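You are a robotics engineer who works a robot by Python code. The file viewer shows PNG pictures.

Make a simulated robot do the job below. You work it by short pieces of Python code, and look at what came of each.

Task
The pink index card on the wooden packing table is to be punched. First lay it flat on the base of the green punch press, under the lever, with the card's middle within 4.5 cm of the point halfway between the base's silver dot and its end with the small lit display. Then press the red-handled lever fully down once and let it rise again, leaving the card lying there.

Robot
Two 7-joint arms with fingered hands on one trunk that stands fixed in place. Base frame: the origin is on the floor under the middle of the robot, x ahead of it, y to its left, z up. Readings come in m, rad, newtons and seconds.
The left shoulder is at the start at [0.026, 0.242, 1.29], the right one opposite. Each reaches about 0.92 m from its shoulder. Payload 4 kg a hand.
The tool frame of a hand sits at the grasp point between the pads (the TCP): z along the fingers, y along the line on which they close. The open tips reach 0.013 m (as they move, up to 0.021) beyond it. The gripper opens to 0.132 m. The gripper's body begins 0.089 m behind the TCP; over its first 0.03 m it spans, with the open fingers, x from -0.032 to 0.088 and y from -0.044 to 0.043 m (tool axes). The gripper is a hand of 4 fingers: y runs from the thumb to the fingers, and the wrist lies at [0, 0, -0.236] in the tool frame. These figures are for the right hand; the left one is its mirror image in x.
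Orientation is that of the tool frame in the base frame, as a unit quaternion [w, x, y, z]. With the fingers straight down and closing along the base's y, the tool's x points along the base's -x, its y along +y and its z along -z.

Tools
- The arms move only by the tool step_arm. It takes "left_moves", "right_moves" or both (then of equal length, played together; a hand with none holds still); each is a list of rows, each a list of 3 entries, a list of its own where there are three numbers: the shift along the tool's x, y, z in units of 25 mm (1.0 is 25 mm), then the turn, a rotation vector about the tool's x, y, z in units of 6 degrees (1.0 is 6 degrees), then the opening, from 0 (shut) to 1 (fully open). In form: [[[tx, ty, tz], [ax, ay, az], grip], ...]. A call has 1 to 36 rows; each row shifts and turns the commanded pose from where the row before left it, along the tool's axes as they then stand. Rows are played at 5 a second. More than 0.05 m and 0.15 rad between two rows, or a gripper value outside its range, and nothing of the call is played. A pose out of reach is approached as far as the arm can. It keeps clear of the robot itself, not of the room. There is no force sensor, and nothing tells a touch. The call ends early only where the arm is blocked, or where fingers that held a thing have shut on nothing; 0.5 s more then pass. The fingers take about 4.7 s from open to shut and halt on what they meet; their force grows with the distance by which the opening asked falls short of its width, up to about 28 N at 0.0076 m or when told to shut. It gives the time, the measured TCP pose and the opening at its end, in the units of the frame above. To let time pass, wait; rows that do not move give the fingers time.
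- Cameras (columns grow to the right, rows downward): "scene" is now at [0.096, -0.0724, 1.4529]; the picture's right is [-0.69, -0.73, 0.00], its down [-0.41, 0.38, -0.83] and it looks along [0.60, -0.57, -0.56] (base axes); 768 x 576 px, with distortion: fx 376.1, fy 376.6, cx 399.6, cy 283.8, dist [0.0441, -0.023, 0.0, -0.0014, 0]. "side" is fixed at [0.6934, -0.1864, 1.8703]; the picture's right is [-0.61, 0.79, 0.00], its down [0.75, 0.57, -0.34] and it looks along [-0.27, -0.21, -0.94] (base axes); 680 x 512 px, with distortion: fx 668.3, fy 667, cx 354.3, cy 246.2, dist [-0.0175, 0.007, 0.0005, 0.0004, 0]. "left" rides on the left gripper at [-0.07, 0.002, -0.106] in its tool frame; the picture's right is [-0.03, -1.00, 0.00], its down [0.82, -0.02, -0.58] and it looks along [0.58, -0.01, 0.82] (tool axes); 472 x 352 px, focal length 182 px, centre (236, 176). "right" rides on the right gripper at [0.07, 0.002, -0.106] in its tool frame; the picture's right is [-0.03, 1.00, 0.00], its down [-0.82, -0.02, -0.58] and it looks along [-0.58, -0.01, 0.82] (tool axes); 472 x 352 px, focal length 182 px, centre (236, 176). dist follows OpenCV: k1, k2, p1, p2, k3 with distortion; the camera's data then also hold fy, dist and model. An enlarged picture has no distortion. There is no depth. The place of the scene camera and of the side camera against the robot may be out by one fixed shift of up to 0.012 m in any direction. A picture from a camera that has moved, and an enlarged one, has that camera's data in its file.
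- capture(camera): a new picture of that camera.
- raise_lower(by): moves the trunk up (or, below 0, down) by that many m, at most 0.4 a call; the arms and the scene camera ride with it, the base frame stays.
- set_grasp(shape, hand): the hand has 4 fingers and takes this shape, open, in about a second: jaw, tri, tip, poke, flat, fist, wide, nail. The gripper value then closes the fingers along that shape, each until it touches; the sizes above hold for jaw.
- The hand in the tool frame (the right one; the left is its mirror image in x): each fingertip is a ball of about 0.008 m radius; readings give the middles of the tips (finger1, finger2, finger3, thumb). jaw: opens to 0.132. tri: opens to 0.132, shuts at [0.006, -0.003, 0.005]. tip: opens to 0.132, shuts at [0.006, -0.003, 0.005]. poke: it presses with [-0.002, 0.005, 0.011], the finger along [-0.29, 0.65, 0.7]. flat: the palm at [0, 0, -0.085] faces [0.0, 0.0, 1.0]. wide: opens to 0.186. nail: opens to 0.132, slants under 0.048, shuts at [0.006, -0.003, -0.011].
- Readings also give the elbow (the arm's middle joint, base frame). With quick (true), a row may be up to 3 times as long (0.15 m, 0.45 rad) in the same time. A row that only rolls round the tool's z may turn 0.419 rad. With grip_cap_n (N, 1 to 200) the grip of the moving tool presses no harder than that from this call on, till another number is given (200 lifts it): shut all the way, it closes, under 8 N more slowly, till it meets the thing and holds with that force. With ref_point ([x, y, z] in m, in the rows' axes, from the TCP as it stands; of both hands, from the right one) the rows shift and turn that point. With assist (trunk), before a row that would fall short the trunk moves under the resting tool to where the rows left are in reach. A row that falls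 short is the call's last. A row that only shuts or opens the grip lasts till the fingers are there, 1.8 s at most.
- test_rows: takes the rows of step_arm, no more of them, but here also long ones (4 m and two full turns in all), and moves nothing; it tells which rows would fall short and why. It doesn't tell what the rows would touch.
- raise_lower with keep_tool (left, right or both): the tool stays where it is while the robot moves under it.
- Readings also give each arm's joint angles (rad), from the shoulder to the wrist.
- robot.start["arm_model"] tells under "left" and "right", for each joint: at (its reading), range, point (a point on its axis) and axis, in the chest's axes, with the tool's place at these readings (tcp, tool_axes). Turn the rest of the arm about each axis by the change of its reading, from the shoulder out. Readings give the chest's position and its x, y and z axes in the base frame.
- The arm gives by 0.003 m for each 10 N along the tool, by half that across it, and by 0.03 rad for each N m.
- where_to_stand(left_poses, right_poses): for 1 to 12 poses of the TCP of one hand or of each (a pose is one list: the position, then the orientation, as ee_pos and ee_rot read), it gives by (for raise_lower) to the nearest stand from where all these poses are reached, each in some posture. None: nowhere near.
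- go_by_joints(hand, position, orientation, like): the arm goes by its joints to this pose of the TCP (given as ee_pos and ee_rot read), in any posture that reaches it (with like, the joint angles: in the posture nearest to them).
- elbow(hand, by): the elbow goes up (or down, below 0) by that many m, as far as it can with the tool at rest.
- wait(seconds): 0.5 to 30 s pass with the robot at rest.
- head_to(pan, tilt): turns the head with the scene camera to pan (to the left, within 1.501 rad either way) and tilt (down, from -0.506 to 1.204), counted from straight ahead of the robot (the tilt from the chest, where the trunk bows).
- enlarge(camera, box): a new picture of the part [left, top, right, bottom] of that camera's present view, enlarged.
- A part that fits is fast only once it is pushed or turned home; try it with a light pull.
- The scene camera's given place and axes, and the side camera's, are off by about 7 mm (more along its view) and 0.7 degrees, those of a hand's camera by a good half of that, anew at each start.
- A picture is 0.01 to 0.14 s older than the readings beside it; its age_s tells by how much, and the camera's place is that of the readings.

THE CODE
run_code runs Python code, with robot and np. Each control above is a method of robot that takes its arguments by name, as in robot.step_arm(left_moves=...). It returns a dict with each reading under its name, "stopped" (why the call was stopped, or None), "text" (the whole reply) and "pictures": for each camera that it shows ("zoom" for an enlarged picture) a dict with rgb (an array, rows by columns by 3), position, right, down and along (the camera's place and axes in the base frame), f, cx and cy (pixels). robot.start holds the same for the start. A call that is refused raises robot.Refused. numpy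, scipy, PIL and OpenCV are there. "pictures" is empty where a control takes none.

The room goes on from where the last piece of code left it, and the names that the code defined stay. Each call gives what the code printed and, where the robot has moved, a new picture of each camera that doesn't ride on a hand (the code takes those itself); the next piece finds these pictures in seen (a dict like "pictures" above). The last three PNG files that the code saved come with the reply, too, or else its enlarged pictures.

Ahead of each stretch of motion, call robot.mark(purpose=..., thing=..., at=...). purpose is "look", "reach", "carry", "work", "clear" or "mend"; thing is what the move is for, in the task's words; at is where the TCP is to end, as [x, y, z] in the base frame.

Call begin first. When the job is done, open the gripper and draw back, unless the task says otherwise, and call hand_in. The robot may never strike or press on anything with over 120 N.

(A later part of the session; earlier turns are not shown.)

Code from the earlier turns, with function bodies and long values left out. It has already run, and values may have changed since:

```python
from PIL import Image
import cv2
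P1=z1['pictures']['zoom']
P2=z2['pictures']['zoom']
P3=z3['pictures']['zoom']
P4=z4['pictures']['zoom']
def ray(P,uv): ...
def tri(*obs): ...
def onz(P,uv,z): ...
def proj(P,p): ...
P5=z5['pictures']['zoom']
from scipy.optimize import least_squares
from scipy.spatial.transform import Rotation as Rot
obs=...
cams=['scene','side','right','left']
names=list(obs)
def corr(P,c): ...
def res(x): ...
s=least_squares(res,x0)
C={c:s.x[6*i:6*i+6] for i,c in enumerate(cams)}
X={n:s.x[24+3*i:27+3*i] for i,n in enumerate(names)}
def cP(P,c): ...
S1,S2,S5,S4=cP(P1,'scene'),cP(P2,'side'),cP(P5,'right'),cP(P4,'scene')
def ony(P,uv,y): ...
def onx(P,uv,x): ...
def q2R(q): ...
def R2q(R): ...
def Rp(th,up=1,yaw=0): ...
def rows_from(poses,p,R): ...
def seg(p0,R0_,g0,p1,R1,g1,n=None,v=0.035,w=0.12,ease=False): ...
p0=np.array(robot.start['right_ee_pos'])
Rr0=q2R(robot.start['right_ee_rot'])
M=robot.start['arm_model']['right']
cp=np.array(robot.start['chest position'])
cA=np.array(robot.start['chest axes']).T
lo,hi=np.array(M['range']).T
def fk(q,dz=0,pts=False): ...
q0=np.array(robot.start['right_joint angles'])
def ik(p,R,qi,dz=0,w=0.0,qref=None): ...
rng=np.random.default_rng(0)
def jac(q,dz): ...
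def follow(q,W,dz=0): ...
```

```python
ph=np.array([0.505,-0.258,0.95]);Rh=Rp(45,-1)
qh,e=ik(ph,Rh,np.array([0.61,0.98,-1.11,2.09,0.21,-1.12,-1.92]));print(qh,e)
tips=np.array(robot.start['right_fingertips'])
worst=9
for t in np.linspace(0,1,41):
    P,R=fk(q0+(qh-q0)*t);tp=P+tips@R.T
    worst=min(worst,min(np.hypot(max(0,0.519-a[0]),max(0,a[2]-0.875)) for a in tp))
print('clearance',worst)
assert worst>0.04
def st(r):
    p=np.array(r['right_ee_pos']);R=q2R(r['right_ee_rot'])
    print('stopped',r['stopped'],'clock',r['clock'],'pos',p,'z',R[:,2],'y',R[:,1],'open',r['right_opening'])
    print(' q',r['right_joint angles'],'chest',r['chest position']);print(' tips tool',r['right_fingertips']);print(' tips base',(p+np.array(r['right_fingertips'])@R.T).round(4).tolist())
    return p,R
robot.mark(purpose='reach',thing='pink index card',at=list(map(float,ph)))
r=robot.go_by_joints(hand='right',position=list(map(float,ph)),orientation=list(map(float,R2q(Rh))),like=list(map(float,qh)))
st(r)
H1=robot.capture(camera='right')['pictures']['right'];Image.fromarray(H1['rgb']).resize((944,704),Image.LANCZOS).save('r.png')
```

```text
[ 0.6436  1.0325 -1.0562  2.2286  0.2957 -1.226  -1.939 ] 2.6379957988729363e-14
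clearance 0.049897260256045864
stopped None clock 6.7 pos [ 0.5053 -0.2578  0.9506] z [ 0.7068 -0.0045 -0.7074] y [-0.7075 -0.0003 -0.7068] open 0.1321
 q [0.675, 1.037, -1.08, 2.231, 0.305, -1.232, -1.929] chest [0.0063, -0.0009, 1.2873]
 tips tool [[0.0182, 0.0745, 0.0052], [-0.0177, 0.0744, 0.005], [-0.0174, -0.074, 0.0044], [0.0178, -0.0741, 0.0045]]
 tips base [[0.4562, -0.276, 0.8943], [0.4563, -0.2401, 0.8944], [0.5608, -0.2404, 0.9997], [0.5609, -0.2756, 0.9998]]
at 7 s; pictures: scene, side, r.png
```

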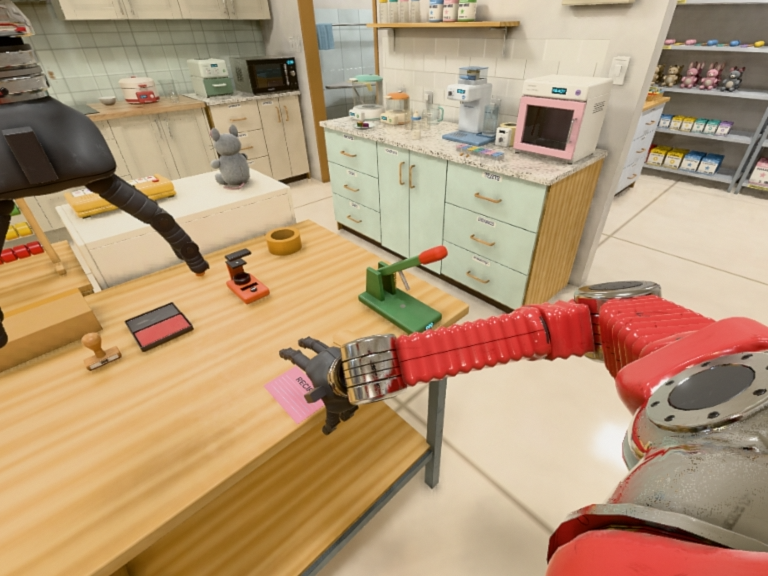

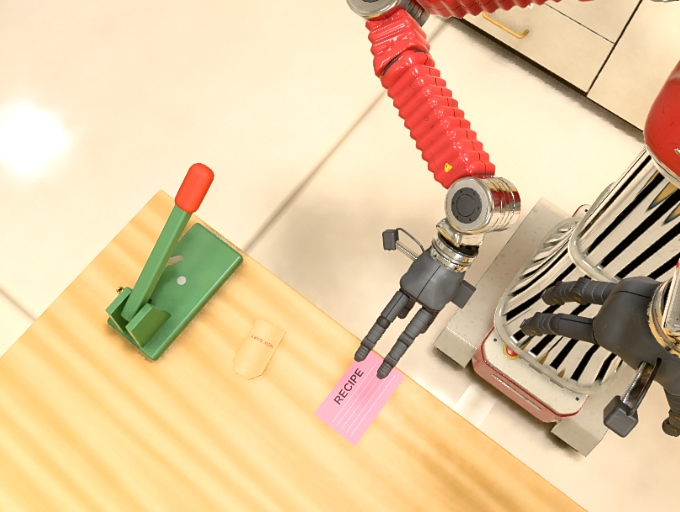

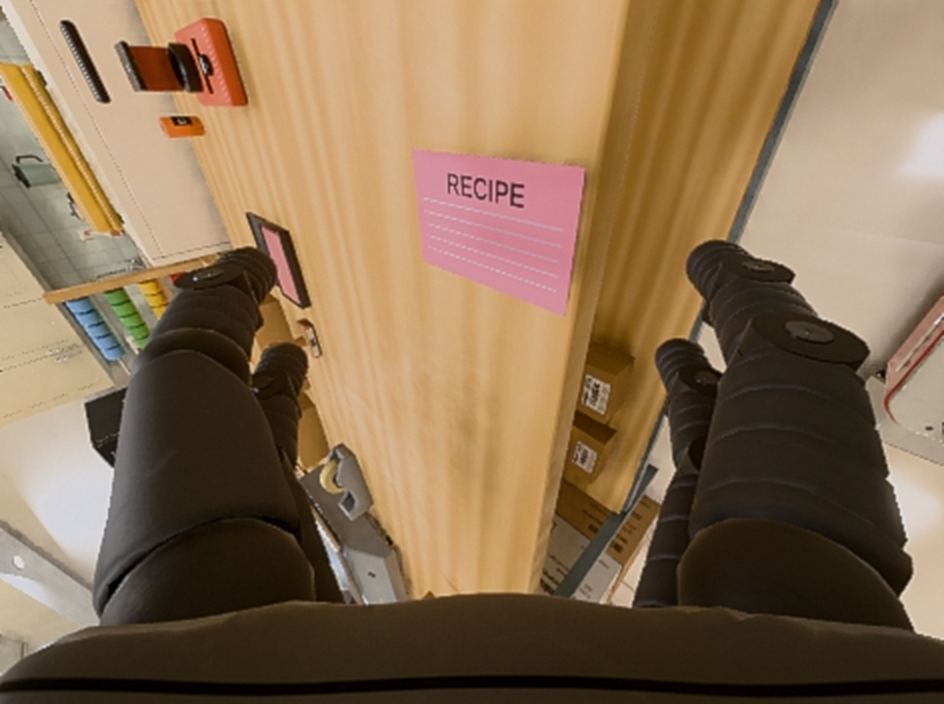

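```python
r1=r
def Z(cam,box,name=None,sc=1):
    P=robot.enlarge(camera=cam,box=[int(b) for b in box])['pictures']['zoom']
    if name:
        im=Image.fromarray(P['rgb']);im.resize((im.width*sc,im.height*sc),Image.LANCZOS).save(name)
    return P
P8=Z('right',[190,65,310,165],'a.png',2)
P9=Z('side',[320,310,440,400],'b.png',1)
P10=Z('scene',[250,325,400,440],'c.png',1)
def pinkmask(P):
    a=P['rgb'].astype(float);return (a[...,2]-a[...,1])/(a.sum(2)+1)*3
def quad(P,init,hw=5):
    f=cv2.GaussianBlur(pinkmask(P),(0,0),0.8);from scipy.ndimage import map_coordinates as mc
    init=np.array(init,float);c=init.mean(0);L=[]
    for i in range(4):
        a,b=init[i],init[(i+1)%4];d=(b-a)/np.linalg.norm(b-a);n=np.array([-d[1],d[0]])
        if n@(a-c)<0:n=-n
        E=[]
        for t in np.linspace(.1,.9,30):
            s=np.linspace(-hw,hw,41);pp=a+(b-a)*t+s[:,None]*n;v=mc(f,[pp[:,1],pp[:,0]],order=1);m=(v[:4].mean()+v[-4:].mean())/2
            k=np.argmax(v<m)
            if k>0:E.append(pp[k-1]+(pp[k]-pp[k-1])*(v[k-1]-m)/(v[k-1]-v[k]))
        l=cv2.fitLine(np.array(E,np.float32),cv2.DIST_HUBER,0,.01,.01).ravel();L.append(np.cross([l[2],l[3],1],[l[2]+l[0],l[3]+l[1],1]))
    out=[]
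    for i in range(4):
        x=np.cross(L[i-1],L[i]);out.append(x[:2]/x[2])
    return np.array(out)
print([proj(P8,X[n]) for n in('cnr','cnl','cfl','cfr')])
```

```text
[array([341.9256,  95.4788]), array([316.283 , 351.2248]), array([ 75.229 , 249.8198]), array([49.5833, 56.1124])]
at 7 s; pictures: a.png, b.png, c.png
```

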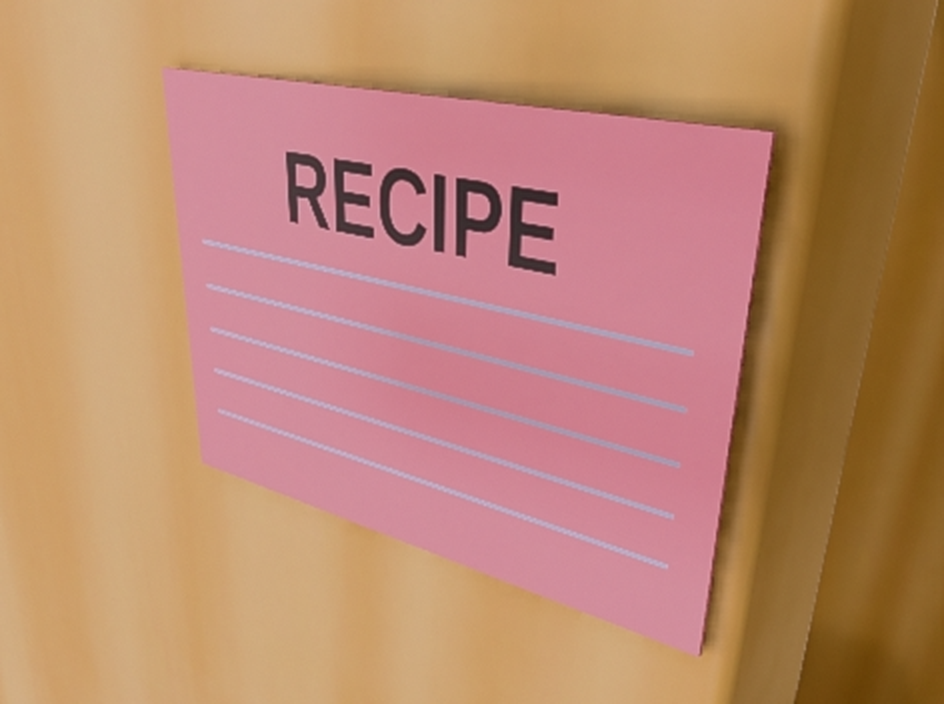

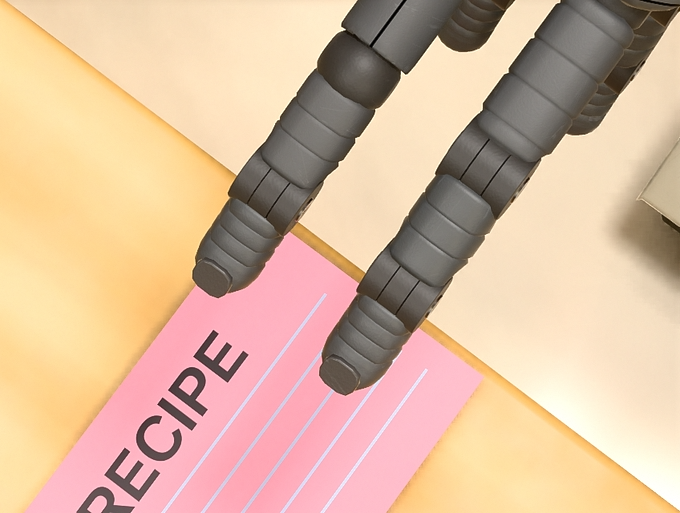

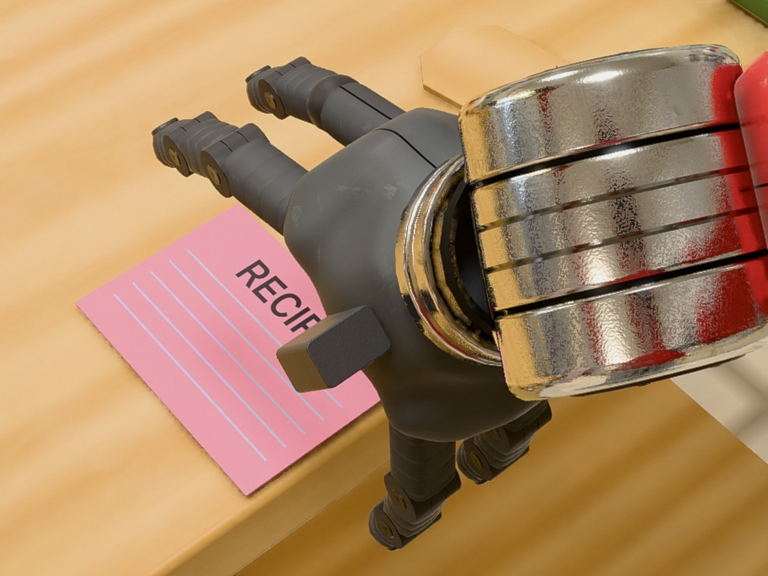

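```python
PA=Z('right',[90,110,190,205]);PB=Z('right',[300,110,400,205])
p1=np.array(r1['right_ee_pos']);R1=q2R(r1['right_ee_rot']);tb=p1+np.array(r1['right_fingertips'])@R1.T
def drawballs(P,tb,sc=2,rad=0.008):
    im=cv2.resize(P['rgb'],None,fx=sc,fy=sc,interpolation=cv2.INTER_CUBIC);im=(255*(im/255.)**0.6).astype(np.uint8)
    for t in tb:
        d=t-P['position'];d/=np.linalg.norm(d);a=np.cross(d,[0,0,1.]);a/=np.linalg.norm(a);b=np.cross(d,a)
        for th in np.linspace(0,2*np.pi,40):
            uv=proj(P,t+rad*(a*np.cos(th)+b*np.sin(th)))*sc;cv2.circle(im,(int(uv[0]),int(uv[1])),1,(0,255,0),-1)
    return im
Image.fromarray(drawballs(PA,tb)).save('a.png');Image.fromarray(drawballs(PB,tb)).save('b.png');Image.fromarray(drawballs(P9,tb,1)).save('c.png')
for P in(PA,PB):print([(proj(P,t)*2).round(1) for t in tb])
print([(proj(P9,t)).round(1) for t in tb]);print([(proj(P10,t)).round(1) for t in tb])
```

```text
[array([2011. ,  227.1]), array([1897.9,  547.3]), array([481.7, 579.6]), array([354. , 275.5])]
[array([454.8, 227.1]), array([341.7, 547.3]), array([-1074.5,   579.6]), array([-1202.2,   275.5])]
[array([471.4,  45.3]), array([582. , 126.6]), array([359.9, 380.2]), array([237.3, 286.8])]
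[array([464.4, 497.8]), array([375.3, 562.5]), array([161.9, 164.4]), array([255.1, 113.2])]
at 7 s; pictures: a.png, b.png, c.png
```

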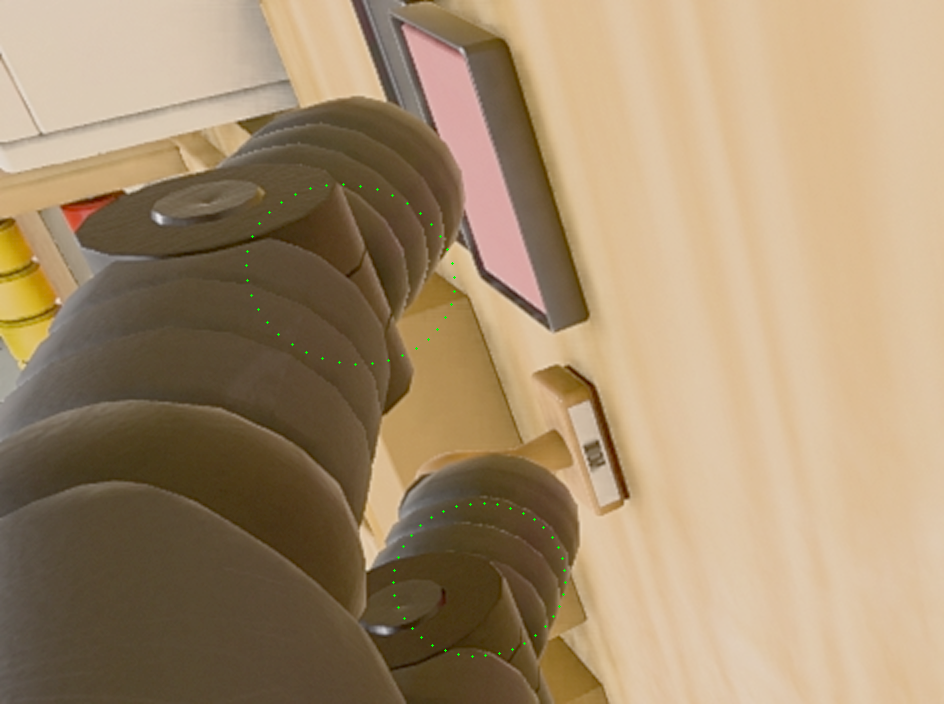

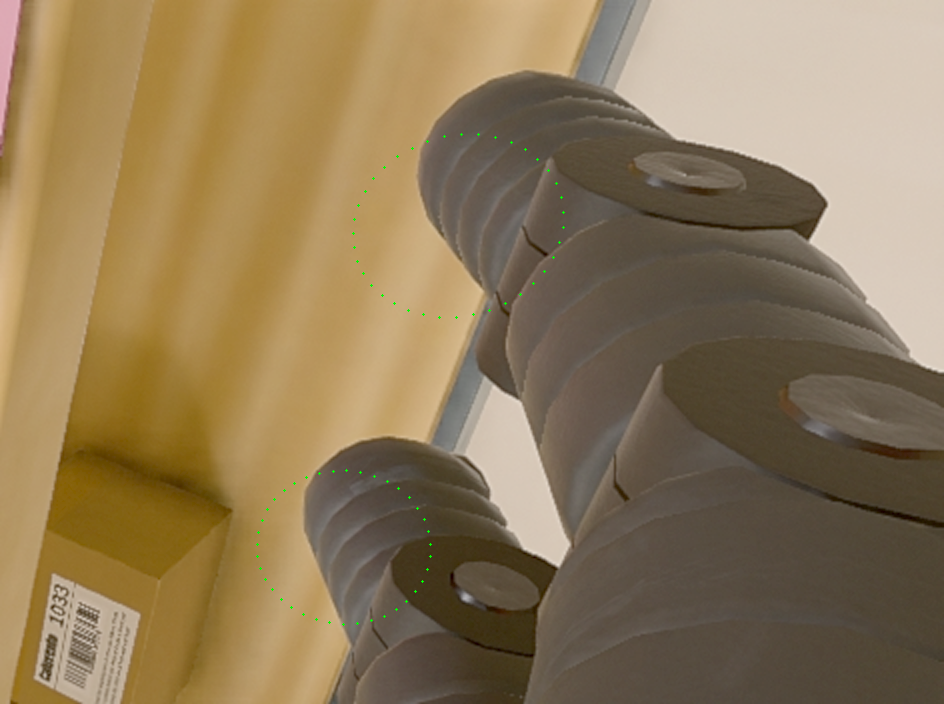

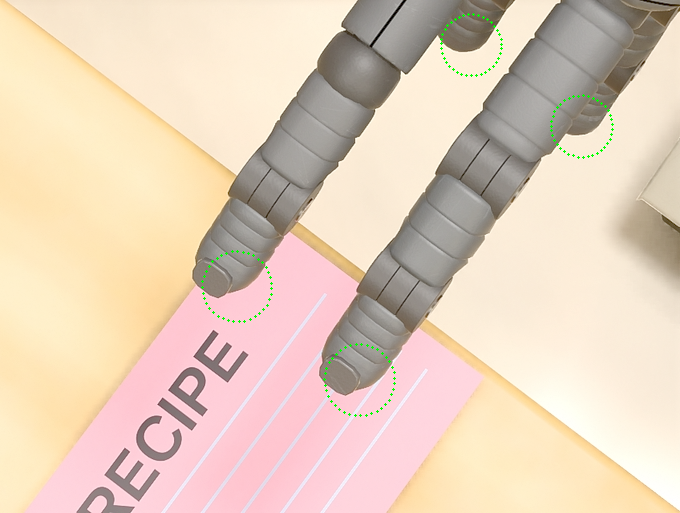

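```python
def corr(P,c):
    Q=dict(P);A=np.column_stack([P['right'],P['down'],P['along']]);A2=A@Rot.from_rotvec(c[3:]).as_matrix()
    Q['position']=np.array(P['position'])+A@c[:3];Q['right'],Q['down'],Q['along']=A2.T
    return Q
for n,uv in zip(('cnr','cnl','cfl','cfr'),((772,132),(699,656),(202,463),(162,68))):obs[n].append(('right',P8,(uv[0]/2,uv[1]/2)))
obs['cnl'].append(('scene',P10,(246,494)));obs['cfl'].append(('scene',P10,(76,303)))
sil=[]
for uv in((360,97),(400,108),(435,132),(458,170),(462,205)):sil.append(('right',PA,np.array(uv)/2,tb[3]))
for uv in((500,455),(540,464),(568,490),(579,530)):sil.append(('right',PA,np.array(uv)/2,tb[2]))
for uv in((527,71),(490,79),(450,105),(425,140),(418,180)):sil.append(('right',PB,np.array(uv)/2,tb[0]))
for uv in((388,437),(350,445),(320,468),(304,500)):sil.append(('right',PB,np.array(uv)/2,tb[1]))
for i,L in enumerate((((441,40),(455,51),(472,51),(487,40)),((572,133),(590,131),(602,118)),((323,350),(365,388),(383,374)),((198,250),(250,283),(260,268)))):
    for uv in L:sil.append(('side',P9,uv,tb[i]))
known=[('scene',P10,uv,tb[i]) for i,uv in enumerate(((475,463),(388,527),(174,146),(266,93)))]
def res(x):
    C={c:x[6*i:6*i+6] for i,c in enumerate(cams)};X={n:x[24+3*i:27+3*i] for i,n in enumerate(names)}
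    r=[]
    for c in cams:
        s=1 if c in('scene','side') else .6
        r+=list(C[c][:3]/(0.007*s))+list(C[c][3:]/(0.01*s))
    for n in names:
        for c,P,uv in obs[n]:
            o,d=ray(corr(P,C[c]),uv);e=X[n]-o;e=e-d*(e@d);r+=list(e/(0.0015 if n in('red','ptip','tc') else 0.0005))
    for c,P,uv,t in sil:
        o,d=ray(corr(P,C[c]),uv);e=t-o;r.append((np.linalg.norm(e-d*(e@d))-0.008)/(0.0004 if c=='right' else 0.001))
    for c,P,uv,t in known:
        o,d=ray(corr(P,C[c]),uv);e=t-o;r+=list((e-d*(e@d))/0.0015)
    for n in('cnl','cfl','cfr'):r.append((X[n][2]-X['cnr'][2])/0.0002)
    r.append((X['tc'][2]+0.0012-X['cnr'][2])/0.0015)
    r.append((X['tagr'][2]-0.001-X['cnr'][2])/0.001);r.append((X['tagr'][2]-X['tagl'][2])/0.0002)
    return np.array(r)
def fit():
    global C,X,s
    x0=np.concatenate([np.zeros(24)]+[tri(*[(P,uv) for c,P,uv in obs[n]])[0] for n in names])
    s=least_squares(res,x0);print(s.cost)
    sd=np.sqrt(np.diag(np.linalg.inv(s.jac.T@s.jac)))
    C={c:s.x[6*i:6*i+6] for i,c in enumerate(cams)};X={n:s.x[24+3*i:27+3*i] for i,n in enumerate(names)}
    for c in cams:print(c,C[c])
    for i,n in enumerate(names):print(n,X[n],sd[24+3*i:27+3*i])
fit()
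S8=cP(P8,'right');zt=X['cnr'][2]-0.001
print('edge',onz(S8,(812/2,130/2),zt),onz(S8,(734/2,650/2),zt),onz(S8,(828/2,130/2),zt-0.003))
```

```text
32.47516241478644
scene [ 0.0019  0.0025 -0.021  -0.006   0.0023  0.018 ]
side [ 0.006   0.0041 -0.0089 -0.0005 -0.005   0.0037]
right [-0.0036  0.0052  0.0046  0.001   0.0029 -0.0111]
left [-0.0019  0.0021  0.0052 -0.0048 -0.0041 -0.0015]
cnr [ 0.5242 -0.2946  0.8639] [0.0005 0.0003 0.0006]
cnl [ 0.5235 -0.219   0.864 ] [0.0004 0.0004 0.0006]
cfl [ 0.6505 -0.2177  0.8639] [0.0006 0.0005 0.0006]
cfr [ 0.6509 -0.2935  0.8639] [0.0007 0.0004 0.0006]
dot [ 0.6192 -0.5819  0.885 ] [0.0011 0.0008 0.0014]
tc [ 0.5203 -0.7269  0.8627] [0.0015 0.0015 0.0015]
tagr [ 0.5891 -0.4539  0.8659] [0.0008 0.0005 0.0009]
tagl [ 0.5811 -0.4056  0.8659] [0.0007 0.0005 0.0009]
red [ 0.5265 -0.5813  1.069 ] [0.0015 0.0016 0.0022]
ptip [ 0.5984 -0.5806  0.9469] [0.0016 0.0015 0.0024]
edge [ 0.5193 -0.2951  0.8629] [ 0.5181 -0.2217  0.8629] [ 0.5187 -0.2949  0.8599]
at 7 s; pictures: none, as the robot has not moved
```

```python
cur=[p1.copy(),R1.copy(),1.0]
def play(poses,test=False,**k):
    global cur,r
    rows=rows_from(poses,cur[0],cur[1])
    if test:
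        print(robot.test_rows(right_moves=rows)['text']);return
    r=robot.step_arm(right_moves=rows,**k)
    cur=[np.array(poses[-1][0],float),poses[-1][1],poses[-1][2]]
    print('cmd',cur[0],'z',cur[1][:,2]);st(r);return r
def tipsb(r):return np.array(r['right_ee_pos'])+np.array(r['right_fingertips'])@q2R(r['right_ee_rot']).T
g=0.085/0.132;yc=-0.2565
pa=np.array([0.566,yc,0.864+0.008+0.007])-Rh@np.array([0,-0.0505,0.012])
print(pa)
R0p=Rp(0,-1)
play([(pa,Rh,g),(pa+[-.036,0,-.01],Rh,g),([0.49,yc,0.8635],R0p,.2),([0.48,yc,0.91],R0p,0),([0.48,-.582,0.91],R0p,0),([0.51,-.582,0.886],R0p,0),([0.45,-.582,0.886],R0p,0)],test=True)
robot.mark(purpose='reach',thing='pink index card',at=list(map(float,pa)))
play(seg(*cur,pa,Rh,g,n=9,ease=True))
P11=Z('right',[60,40,340,250],'a.png',2)
```

```text
[ 0.5218 -0.2565  0.8518]
every row is in reach
right fingertips at the last pose, as now bent (base frame): [[0.456, -0.6, 0.81], [0.456, -0.564, 0.81], [0.456, -0.564, 0.958], [0.456, -0.6, 0.958]]
cmd [ 0.5218 -0.2565  0.8518] z [ 0.7071  0.     -0.7071]
stopped None clock 9.0 pos [ 0.5226 -0.2558  0.8508] z [ 0.708   0.0048 -0.7061] y [-0.7061 -0.0041 -0.7081] open 0.0888
 q [0.548, 0.922, -1.122, 1.979, 0.12, -1.035, -1.901] chest [0.0073, 0.0006, 1.2892]
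 tips tool [[0.0183, 0.0514, 0.0051], [-0.0181, 0.0515, 0.0051], [-0.0178, -0.0511, 0.0041], [0.0184, -0.0533, 0.0054]]
 tips base [[0.49, -0.2743, 0.8108], [0.4897, -0.2379, 0.8107], [0.5615, -0.2378, 0.8841], [0.5642, -0.274, 0.8847]]
at 9 s; pictures: scene, side, a.png
```

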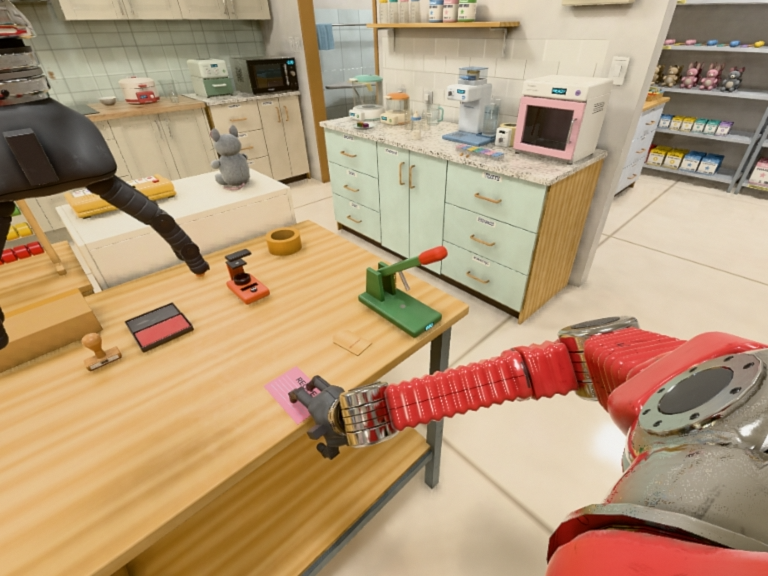

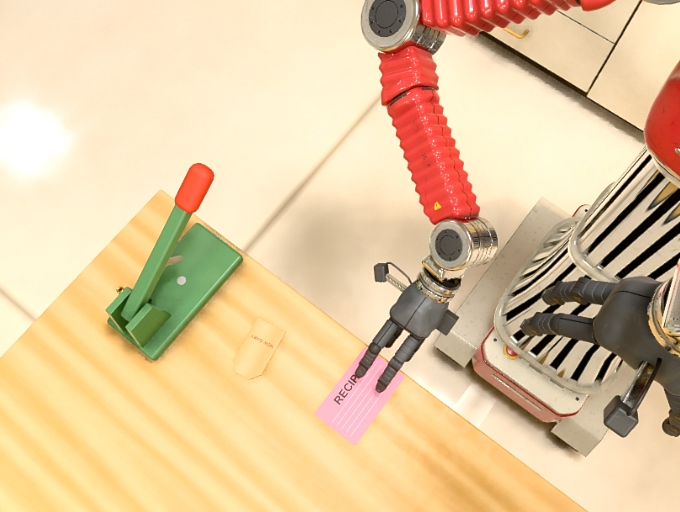

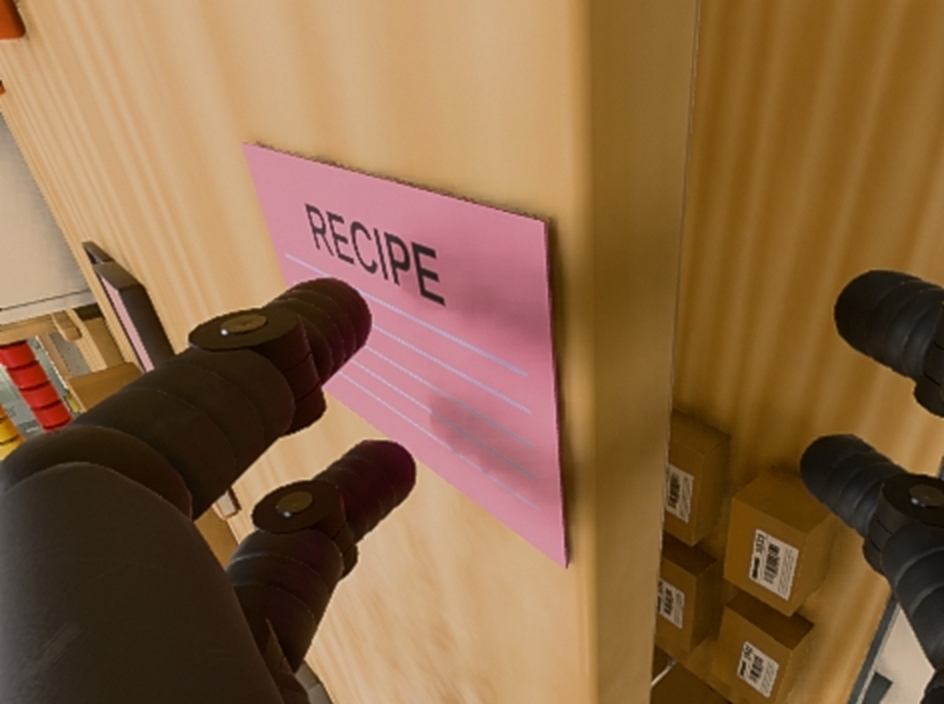

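```python
for n,uv in (('cnr',(545,222)),('cnl',(565.5,567)),('cfr',(243,143))):
    print(n,onz(cP(P11,'right'),np.array(uv)/2,X[n][2]),X[n]);obs[n].append(('right',P11,np.array(uv)/2))
fit()
Image.fromarray(drawballs(cP(P11,'right'),tipsb(r))).save('a.png')
```

```text
cnr [ 0.522  -0.2951  0.8639] [ 0.5242 -0.2946  0.8639]
cnl [ 0.5215 -0.2213  0.864 ] [ 0.5235 -0.219   0.864 ]
cfr [ 0.6466 -0.294   0.8639] [ 0.6509 -0.2935  0.8639]
36.968849324862546
scene [ 0.0029  0.0018 -0.0219 -0.0073  0.0013  0.0183]
side [ 0.0052  0.0024 -0.0103 -0.0024 -0.0044  0.0031]
right [-0.0037  0.0053  0.0045  0.0012  0.0028 -0.0106]
left [-0.0024  0.0019  0.005  -0.0045 -0.0044 -0.0016]
cnr [ 0.5244 -0.2944  0.8628] [0.0004 0.0003 0.0004]
cnl [ 0.5238 -0.2187  0.8628] [0.0004 0.0004 0.0004]
cfl [ 0.6512 -0.2174  0.8628] [0.0006 0.0005 0.0004]
cfr [ 0.6516 -0.2934  0.8628] [0.0006 0.0004 0.0004]
dot [ 0.6198 -0.5824  0.8837] [0.0011 0.0007 0.0013]
tc [ 0.5206 -0.7275  0.8614] [0.0015 0.0015 0.0014]
tagr [ 0.5896 -0.4541  0.8648] [0.0007 0.0005 0.0008]
tagl [ 0.5816 -0.4057  0.8648] [0.0007 0.0004 0.0008]
red [ 0.5268 -0.5819  1.0684] [0.0015 0.0016 0.0022]
ptip [ 0.5988 -0.5811  0.9458] [0.0015 0.0015 0.0023]
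at 9 s; pictures: a.png
```

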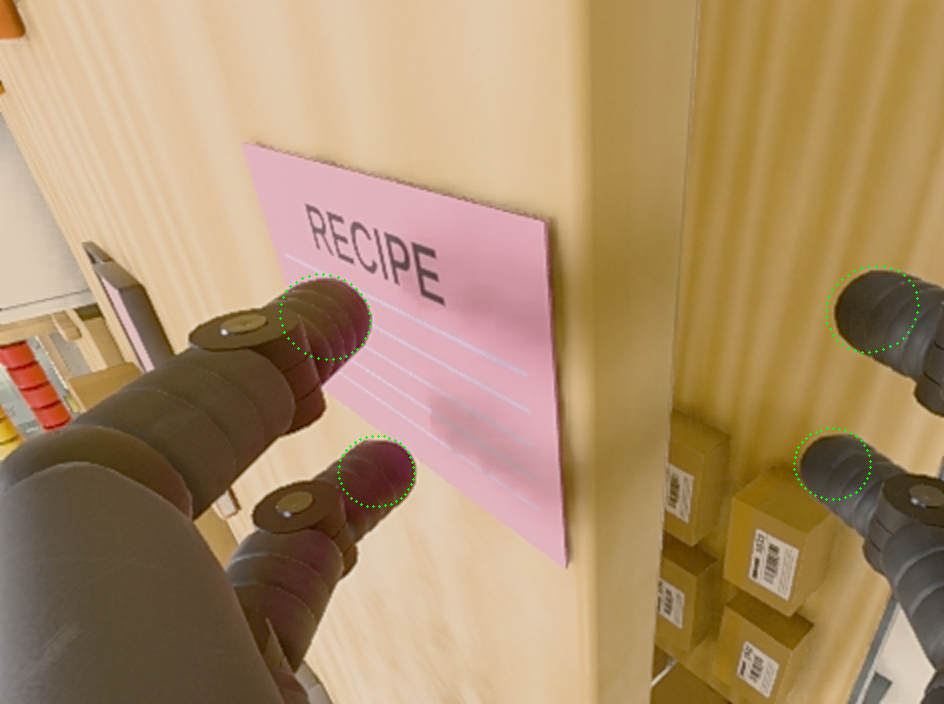

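```python
pb=cur[0]+[0.003,0,-0.016]
robot.mark(purpose='reach',thing='pink index card',at=list(map(float,pb)))
play([(cur[0]+[.002,0,-.007],Rh,g),(cur[0]+[.003,0,-.012],Rh,g),(cur[0]+[.003,0,-.0145],Rh,g),(pb,Rh,g)])
P12=Z('right',[60,40,340,250],'a.png',2)
```

```text
cmd [ 0.5248 -0.2565  0.8358] z [ 0.7071  0.     -0.7071]
stopped None clock 10.3 pos [ 0.5242 -0.2565  0.8369] z [ 0.7094  0.0045 -0.7048] y [-0.7048  0.0003 -0.7094] open 0.0841
 q [0.534, 0.902, -1.127, 1.937, 0.091, -1.004, -1.89] chest [0.007, 0.0006, 1.2892]
 tips tool [[0.018, 0.0502, 0.0058], [-0.0176, 0.0496, 0.0056], [-0.018, -0.0513, 0.0053], [0.0178, -0.0521, 0.0045]]
 tips base [[0.493, -0.2745, 0.7971], [0.4932, -0.2389, 0.7978], [0.5641, -0.2385, 0.8696], [0.5642, -0.2743, 0.8706]]
at 10 s; pictures: scene, side, a.png
```

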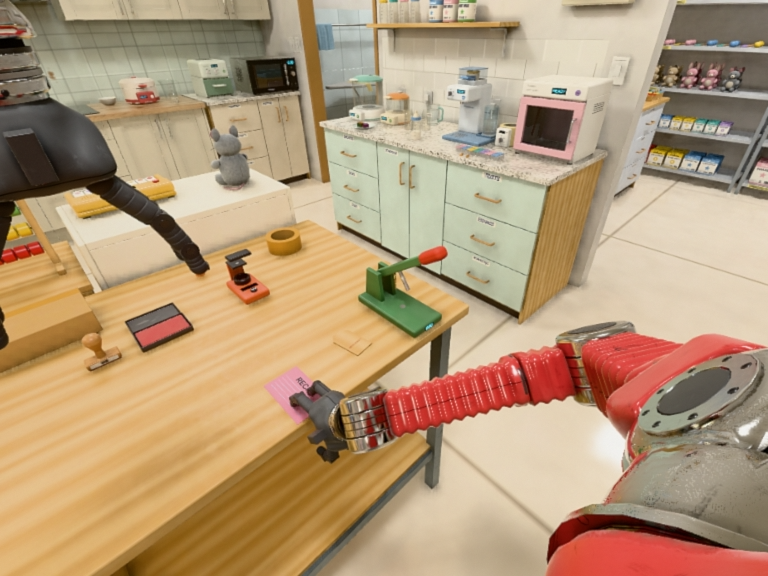

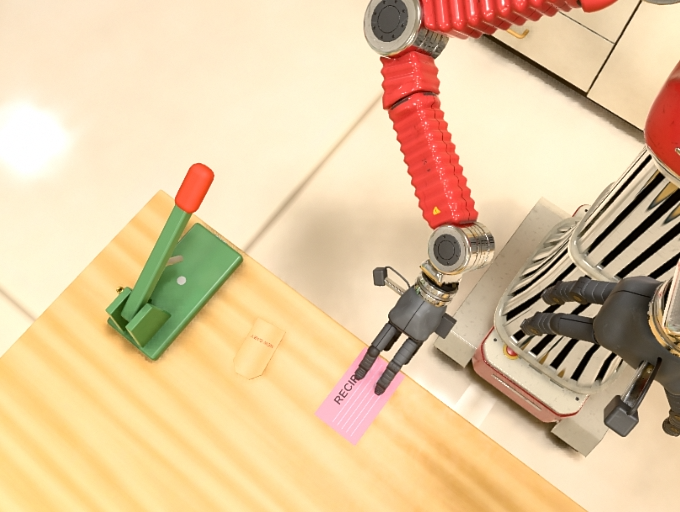

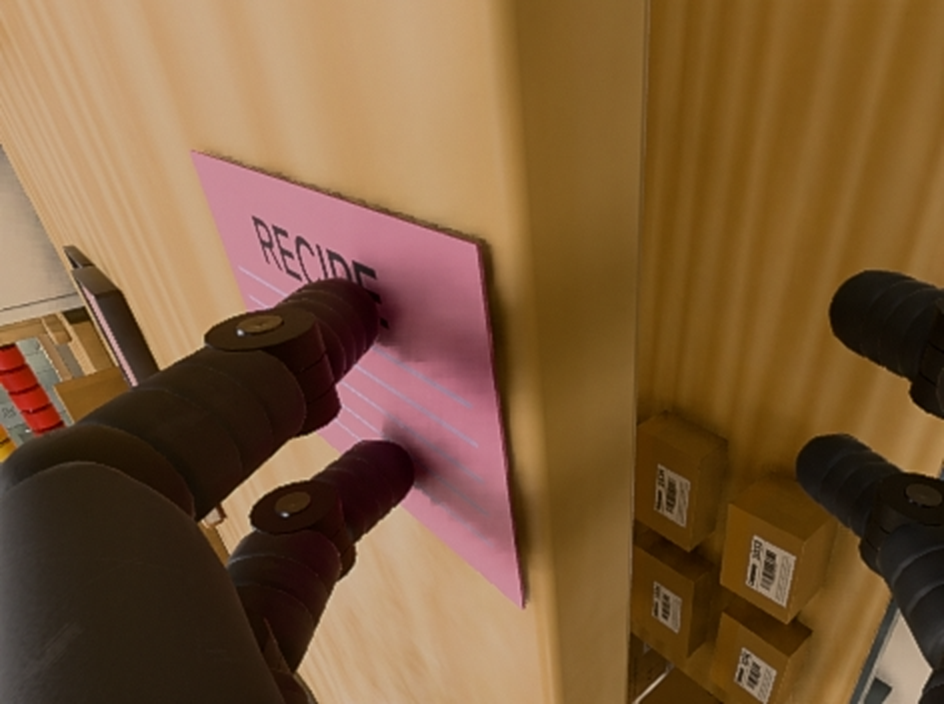

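```python
pc=cur[0]+[-0.037,0,-0.0007]
robot.mark(purpose='work',thing='pink index card',at=list(map(float,pc)))
a=cur[0]+[-.001,0,-.0007]
play([(a,Rh,g)]+seg(a,Rh,g,pc,Rh,g,n=7,ease=True))
P13=Z('right',[60,40,340,250],'a.png',2)
P14=Z('side',[300,310,460,440],'b.png',1)
```

```text
cmd [ 0.4878 -0.2565  0.8351] z [ 0.7071  0.     -0.7071]
stopped None clock 12.2 pos [ 0.4888 -0.2557  0.8366] z [ 0.7112  0.0034 -0.703 ] y [-0.703   0.0029 -0.7112] open 0.0847
 q [0.468, 0.951, -1.133, 2.037, 0.023, -1.038, -1.833] chest [0.0069, 0.0006, 1.2892]
 tips tool [[0.018, 0.0502, 0.0058], [-0.0176, 0.0496, 0.0056], [-0.0176, -0.0504, 0.0054], [0.0177, -0.0496, 0.0058]]
 tips base [[0.4576, -0.2735, 0.7967], [0.4579, -0.2379, 0.7975], [0.5281, -0.2382, 0.8687], [0.5278, -0.2735, 0.8677]]
at 12 s; pictures: scene, side, a.png, b.png
```

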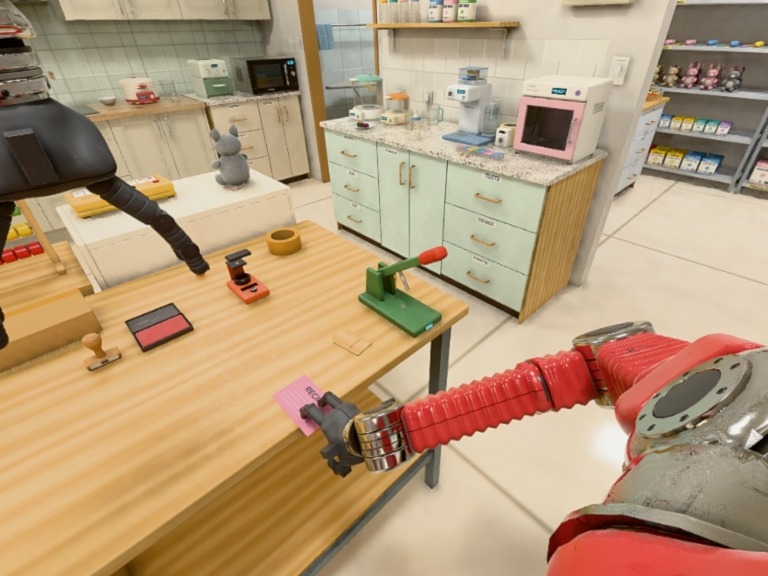

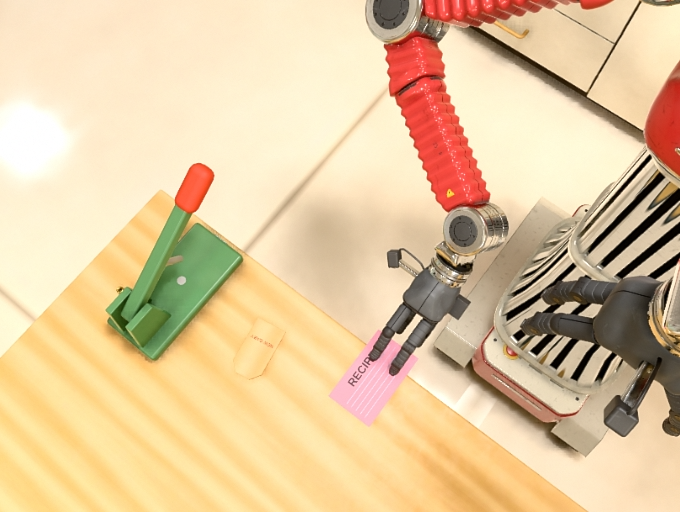

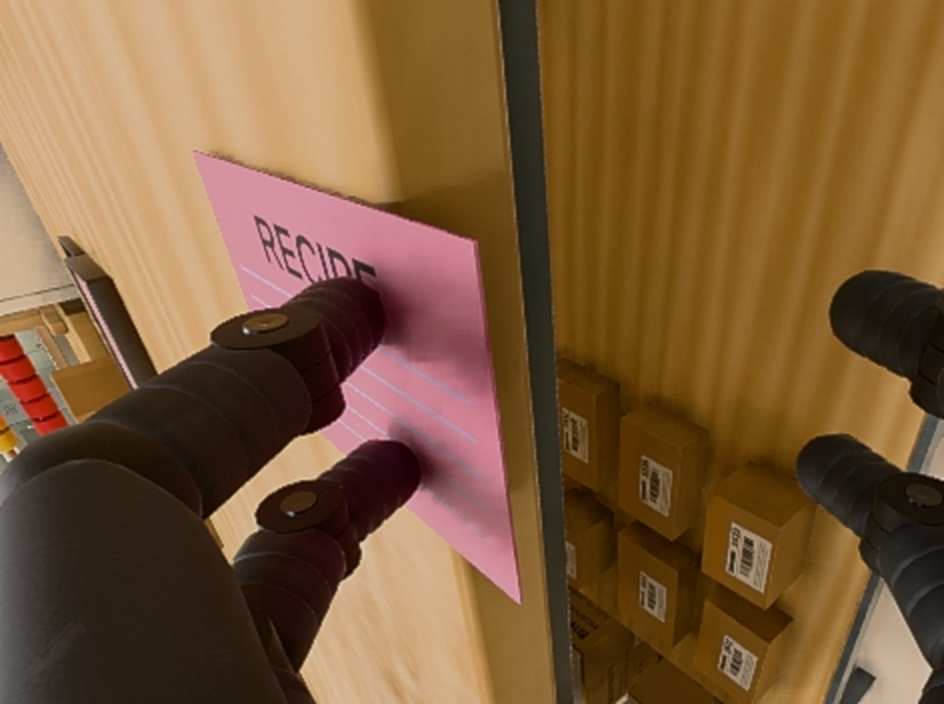

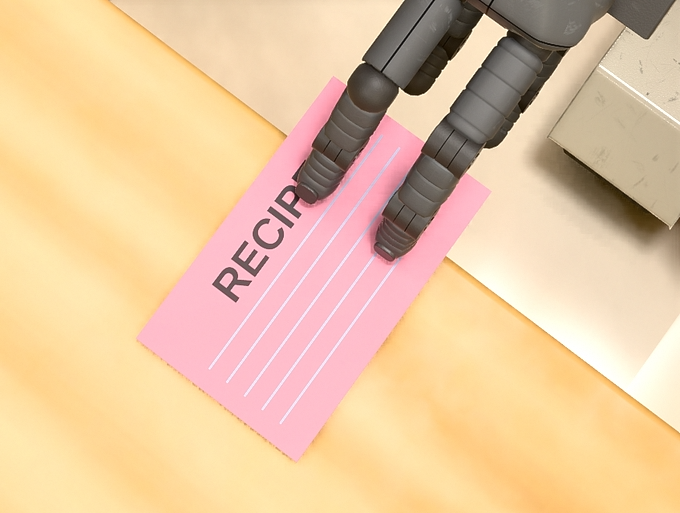

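```python
S14=cP(P14,'side')
cc=np.array([onz(S14,uv,0.8628) for uv in((334,76),(490,191),(296,462),(137,340))]);print(cc)
print(onz(cP(P13,'right'),(475/2,240/2),.8628),onz(cP(P13,'right'),(519/2,603/2),.8628))
xe=cc[:2,0].mean();yc=cc[:2,1].mean()
pg=np.array([xe+0.012-0.005,yc,0.862]);print(pg)
u0=cur[0]+Rh@np.array([0,-0.0505,0.005])+[0,0,0.007];u1=pg+[0.005,0,0.008+0.011]
poses=[(cur[0]+[0,0,0.007],Rh,g)]
for i in range(1,13):
    t=i/12;te=0.5*t+0.5*(3*t*t-2*t**3);op=0.085+(0.022-0.085)*t;R=Rp(45*(1-te),-1);h=0.008+op/2
    u=u0+(u1-u0)*np.array([te,te,min(1,3*t)])
    p=u-R@np.array([0,-h,0.005]);poses.append((p,R,op/0.132))
    assert (p+R@np.array([0,h,0.005]))[0]<0.504
robot.mark(purpose='reach',thing='pink index card',at=list(map(float,pg)))
play(poses)
P15=Z('right',[130,70,350,240],'a.png',2)
P16=Z('side',[300,310,460,440],'b.png',1)
```

```text
[[ 0.491  -0.294   0.8628]
 [ 0.4907 -0.2188  0.8628]
 [ 0.6176 -0.2174  0.8628]
 [ 0.6184 -0.2925  0.8628]]
[ 0.49   -0.2938  0.8628] [ 0.4901 -0.2174  0.8628]
[ 0.4979 -0.2564  0.862 ]
cmd [ 0.4979 -0.2564  0.862 ] z [1. 0. 0.]
stopped None clock 15.3 pos [ 0.4969 -0.2565  0.8615] z [ 1.     0.003 -0.003] y [-0.003  0.007 -1.   ] open 0.0212
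 q [0.155, 0.789, -1.058, 1.737, -1.347, -0.99, -1.033] chest [0.0071, 0.0005, 1.2892]
 tips tool [[0.0176, 0.0081, 0.0002], [-0.0186, 0.0089, -0.0003], [-0.0184, -0.0086, 0.0006], [0.0182, -0.0118, 0.0025]]
 tips base [[0.4971, -0.274, 0.8533], [0.4965, -0.2378, 0.8527], [0.4975, -0.2382, 0.8702], [0.4995, -0.2748, 0.8732]]
at 15 s; pictures: scene, side, a.png, b.png
```

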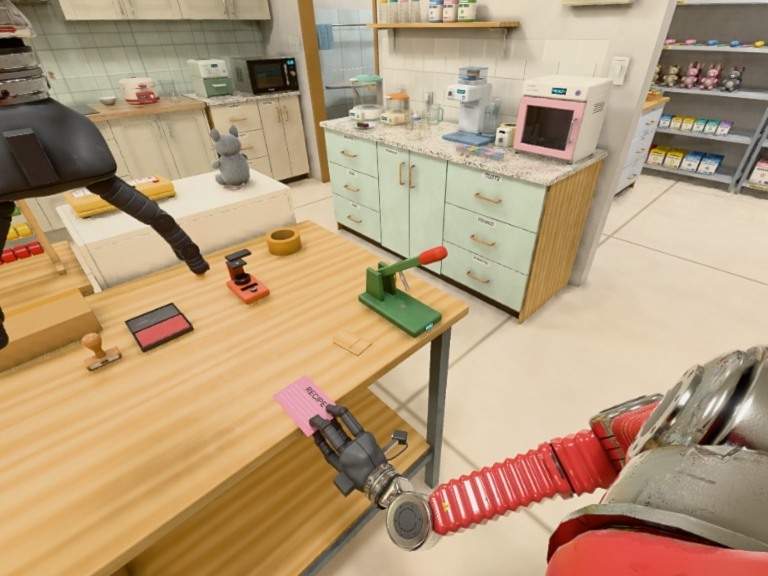

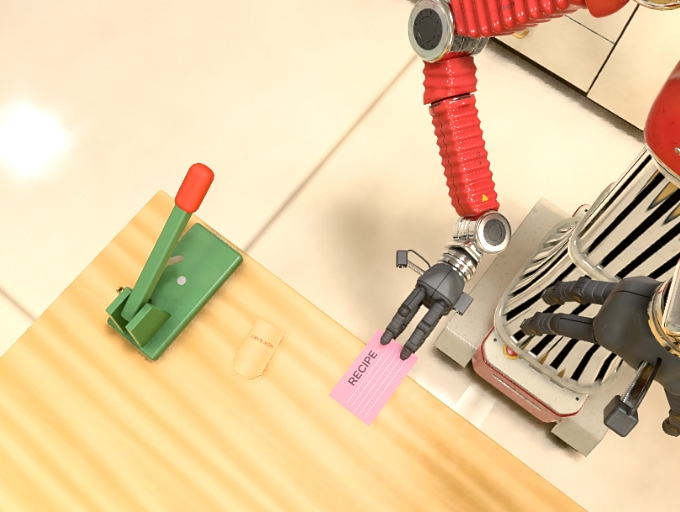

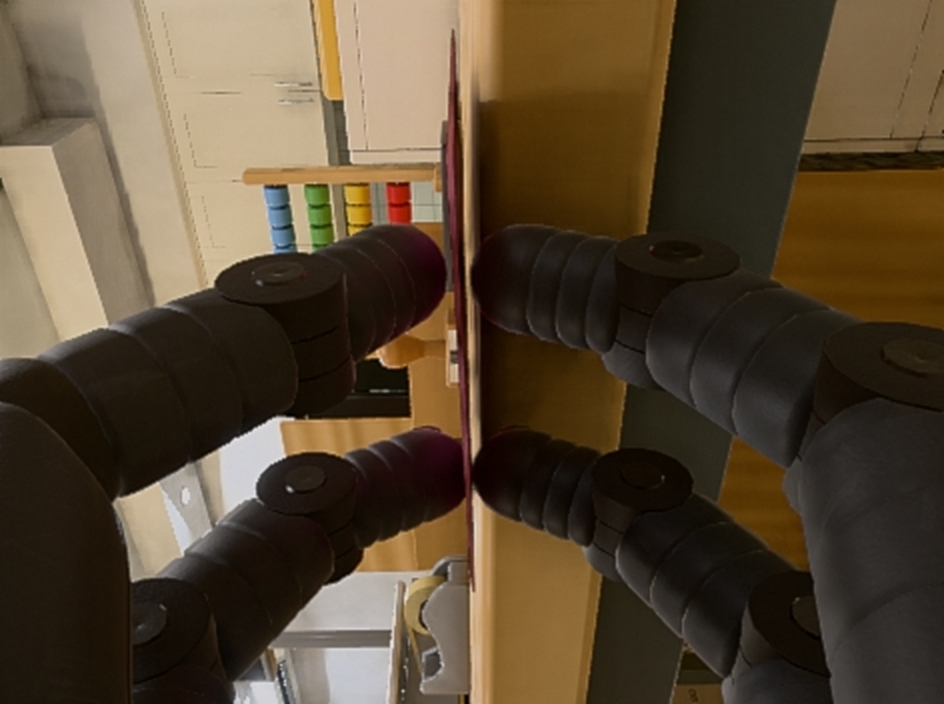

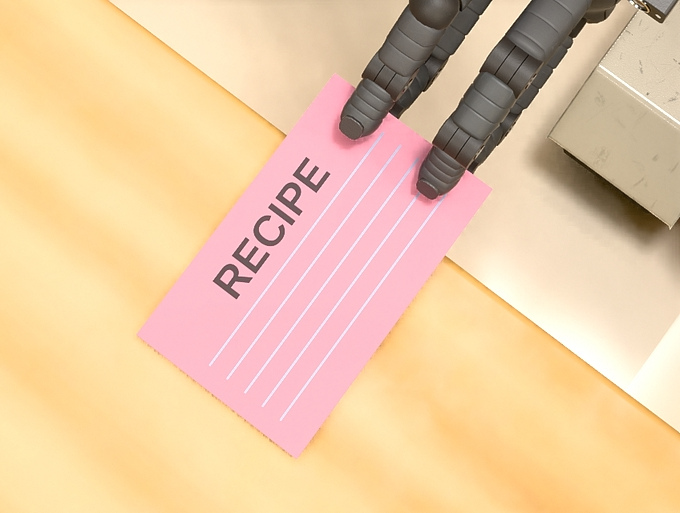

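```python
print(r['text'])
rr=robot.capture(camera='right');print(rr['text'])
Image.fromarray(rr['pictures']['right']['rgb']).resize((944,704),Image.LANCZOS).save('r.png')
P17=Z('right',[195,115,285,215]);Image.fromarray(drawballs(cP(P17,'right'),tipsb(r))).save('a.png')
P18=Z('scene',[265,365,405,470],'b.png')
S16=cP(P16,'side');cc=np.array([onz(S16,uv,0.8628) for uv in((335,73),(492,189),(297,459),(138,336))]);print(cc)
```

```text
clock: 15.3
left_ee_pos: [0.4675, -0.0646, 1.2737]
left_ee_rot: [-0.001, 0.0, 1.0, -0.001]
left_opening: 0.1321
left_shape: jaw
left_fingertips: [[-0.0179, 0.0738, 0.0061], [0.0184, 0.0743, 0.0051], [0.018, -0.0734, 0.005], [-0.0188, -0.0745, 0.0047]]
left_joint angles: [1.939, 0.051, -1.396, 1.292, -1.279, 1.841, -0.258]
left_elbow: [0.3571, 0.228, 1.4158]
right_ee_pos: [0.4969, -0.2565, 0.8615]
right_ee_rot: [0.502, -0.5, 0.502, -0.497]
right_opening: 0.0212
right_shape: jaw
right_fingertips: [[0.0176, 0.0081, 0.0002], [-0.0186, 0.0089, -0.0003], [-0.0184, -0.0086, 0.0006], [0.0182, -0.0118, 0.0025]]
right_joint angles: [0.155, 0.789, -1.058, 1.737, -1.347, -0.99, -1.033]
right_elbow: [0.0749, -0.4731, 1.0249]
right joints allow a turn about the tool's z of: [4.014, -1.92]
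trunk travel left (down, up): [-0.516, 0.24]
chest position: [0.0071, 0.0005, 1.2892]
chest axes: [[0.9997, 0.0, -0.0235], [0.0, 1.0, 0.0001], [0.0235, -0.0001, 0.9997]]
head pan, tilt: [-0.757, 0.592]
taken
[[ 0.4898 -0.2944  0.8628]
 [ 0.4896 -0.2187  0.8628]
 [ 0.6165 -0.2177  0.8628]
 [ 0.617  -0.2931  0.8628]]
at 15 s; pictures: r.png, a.png, b.png
```

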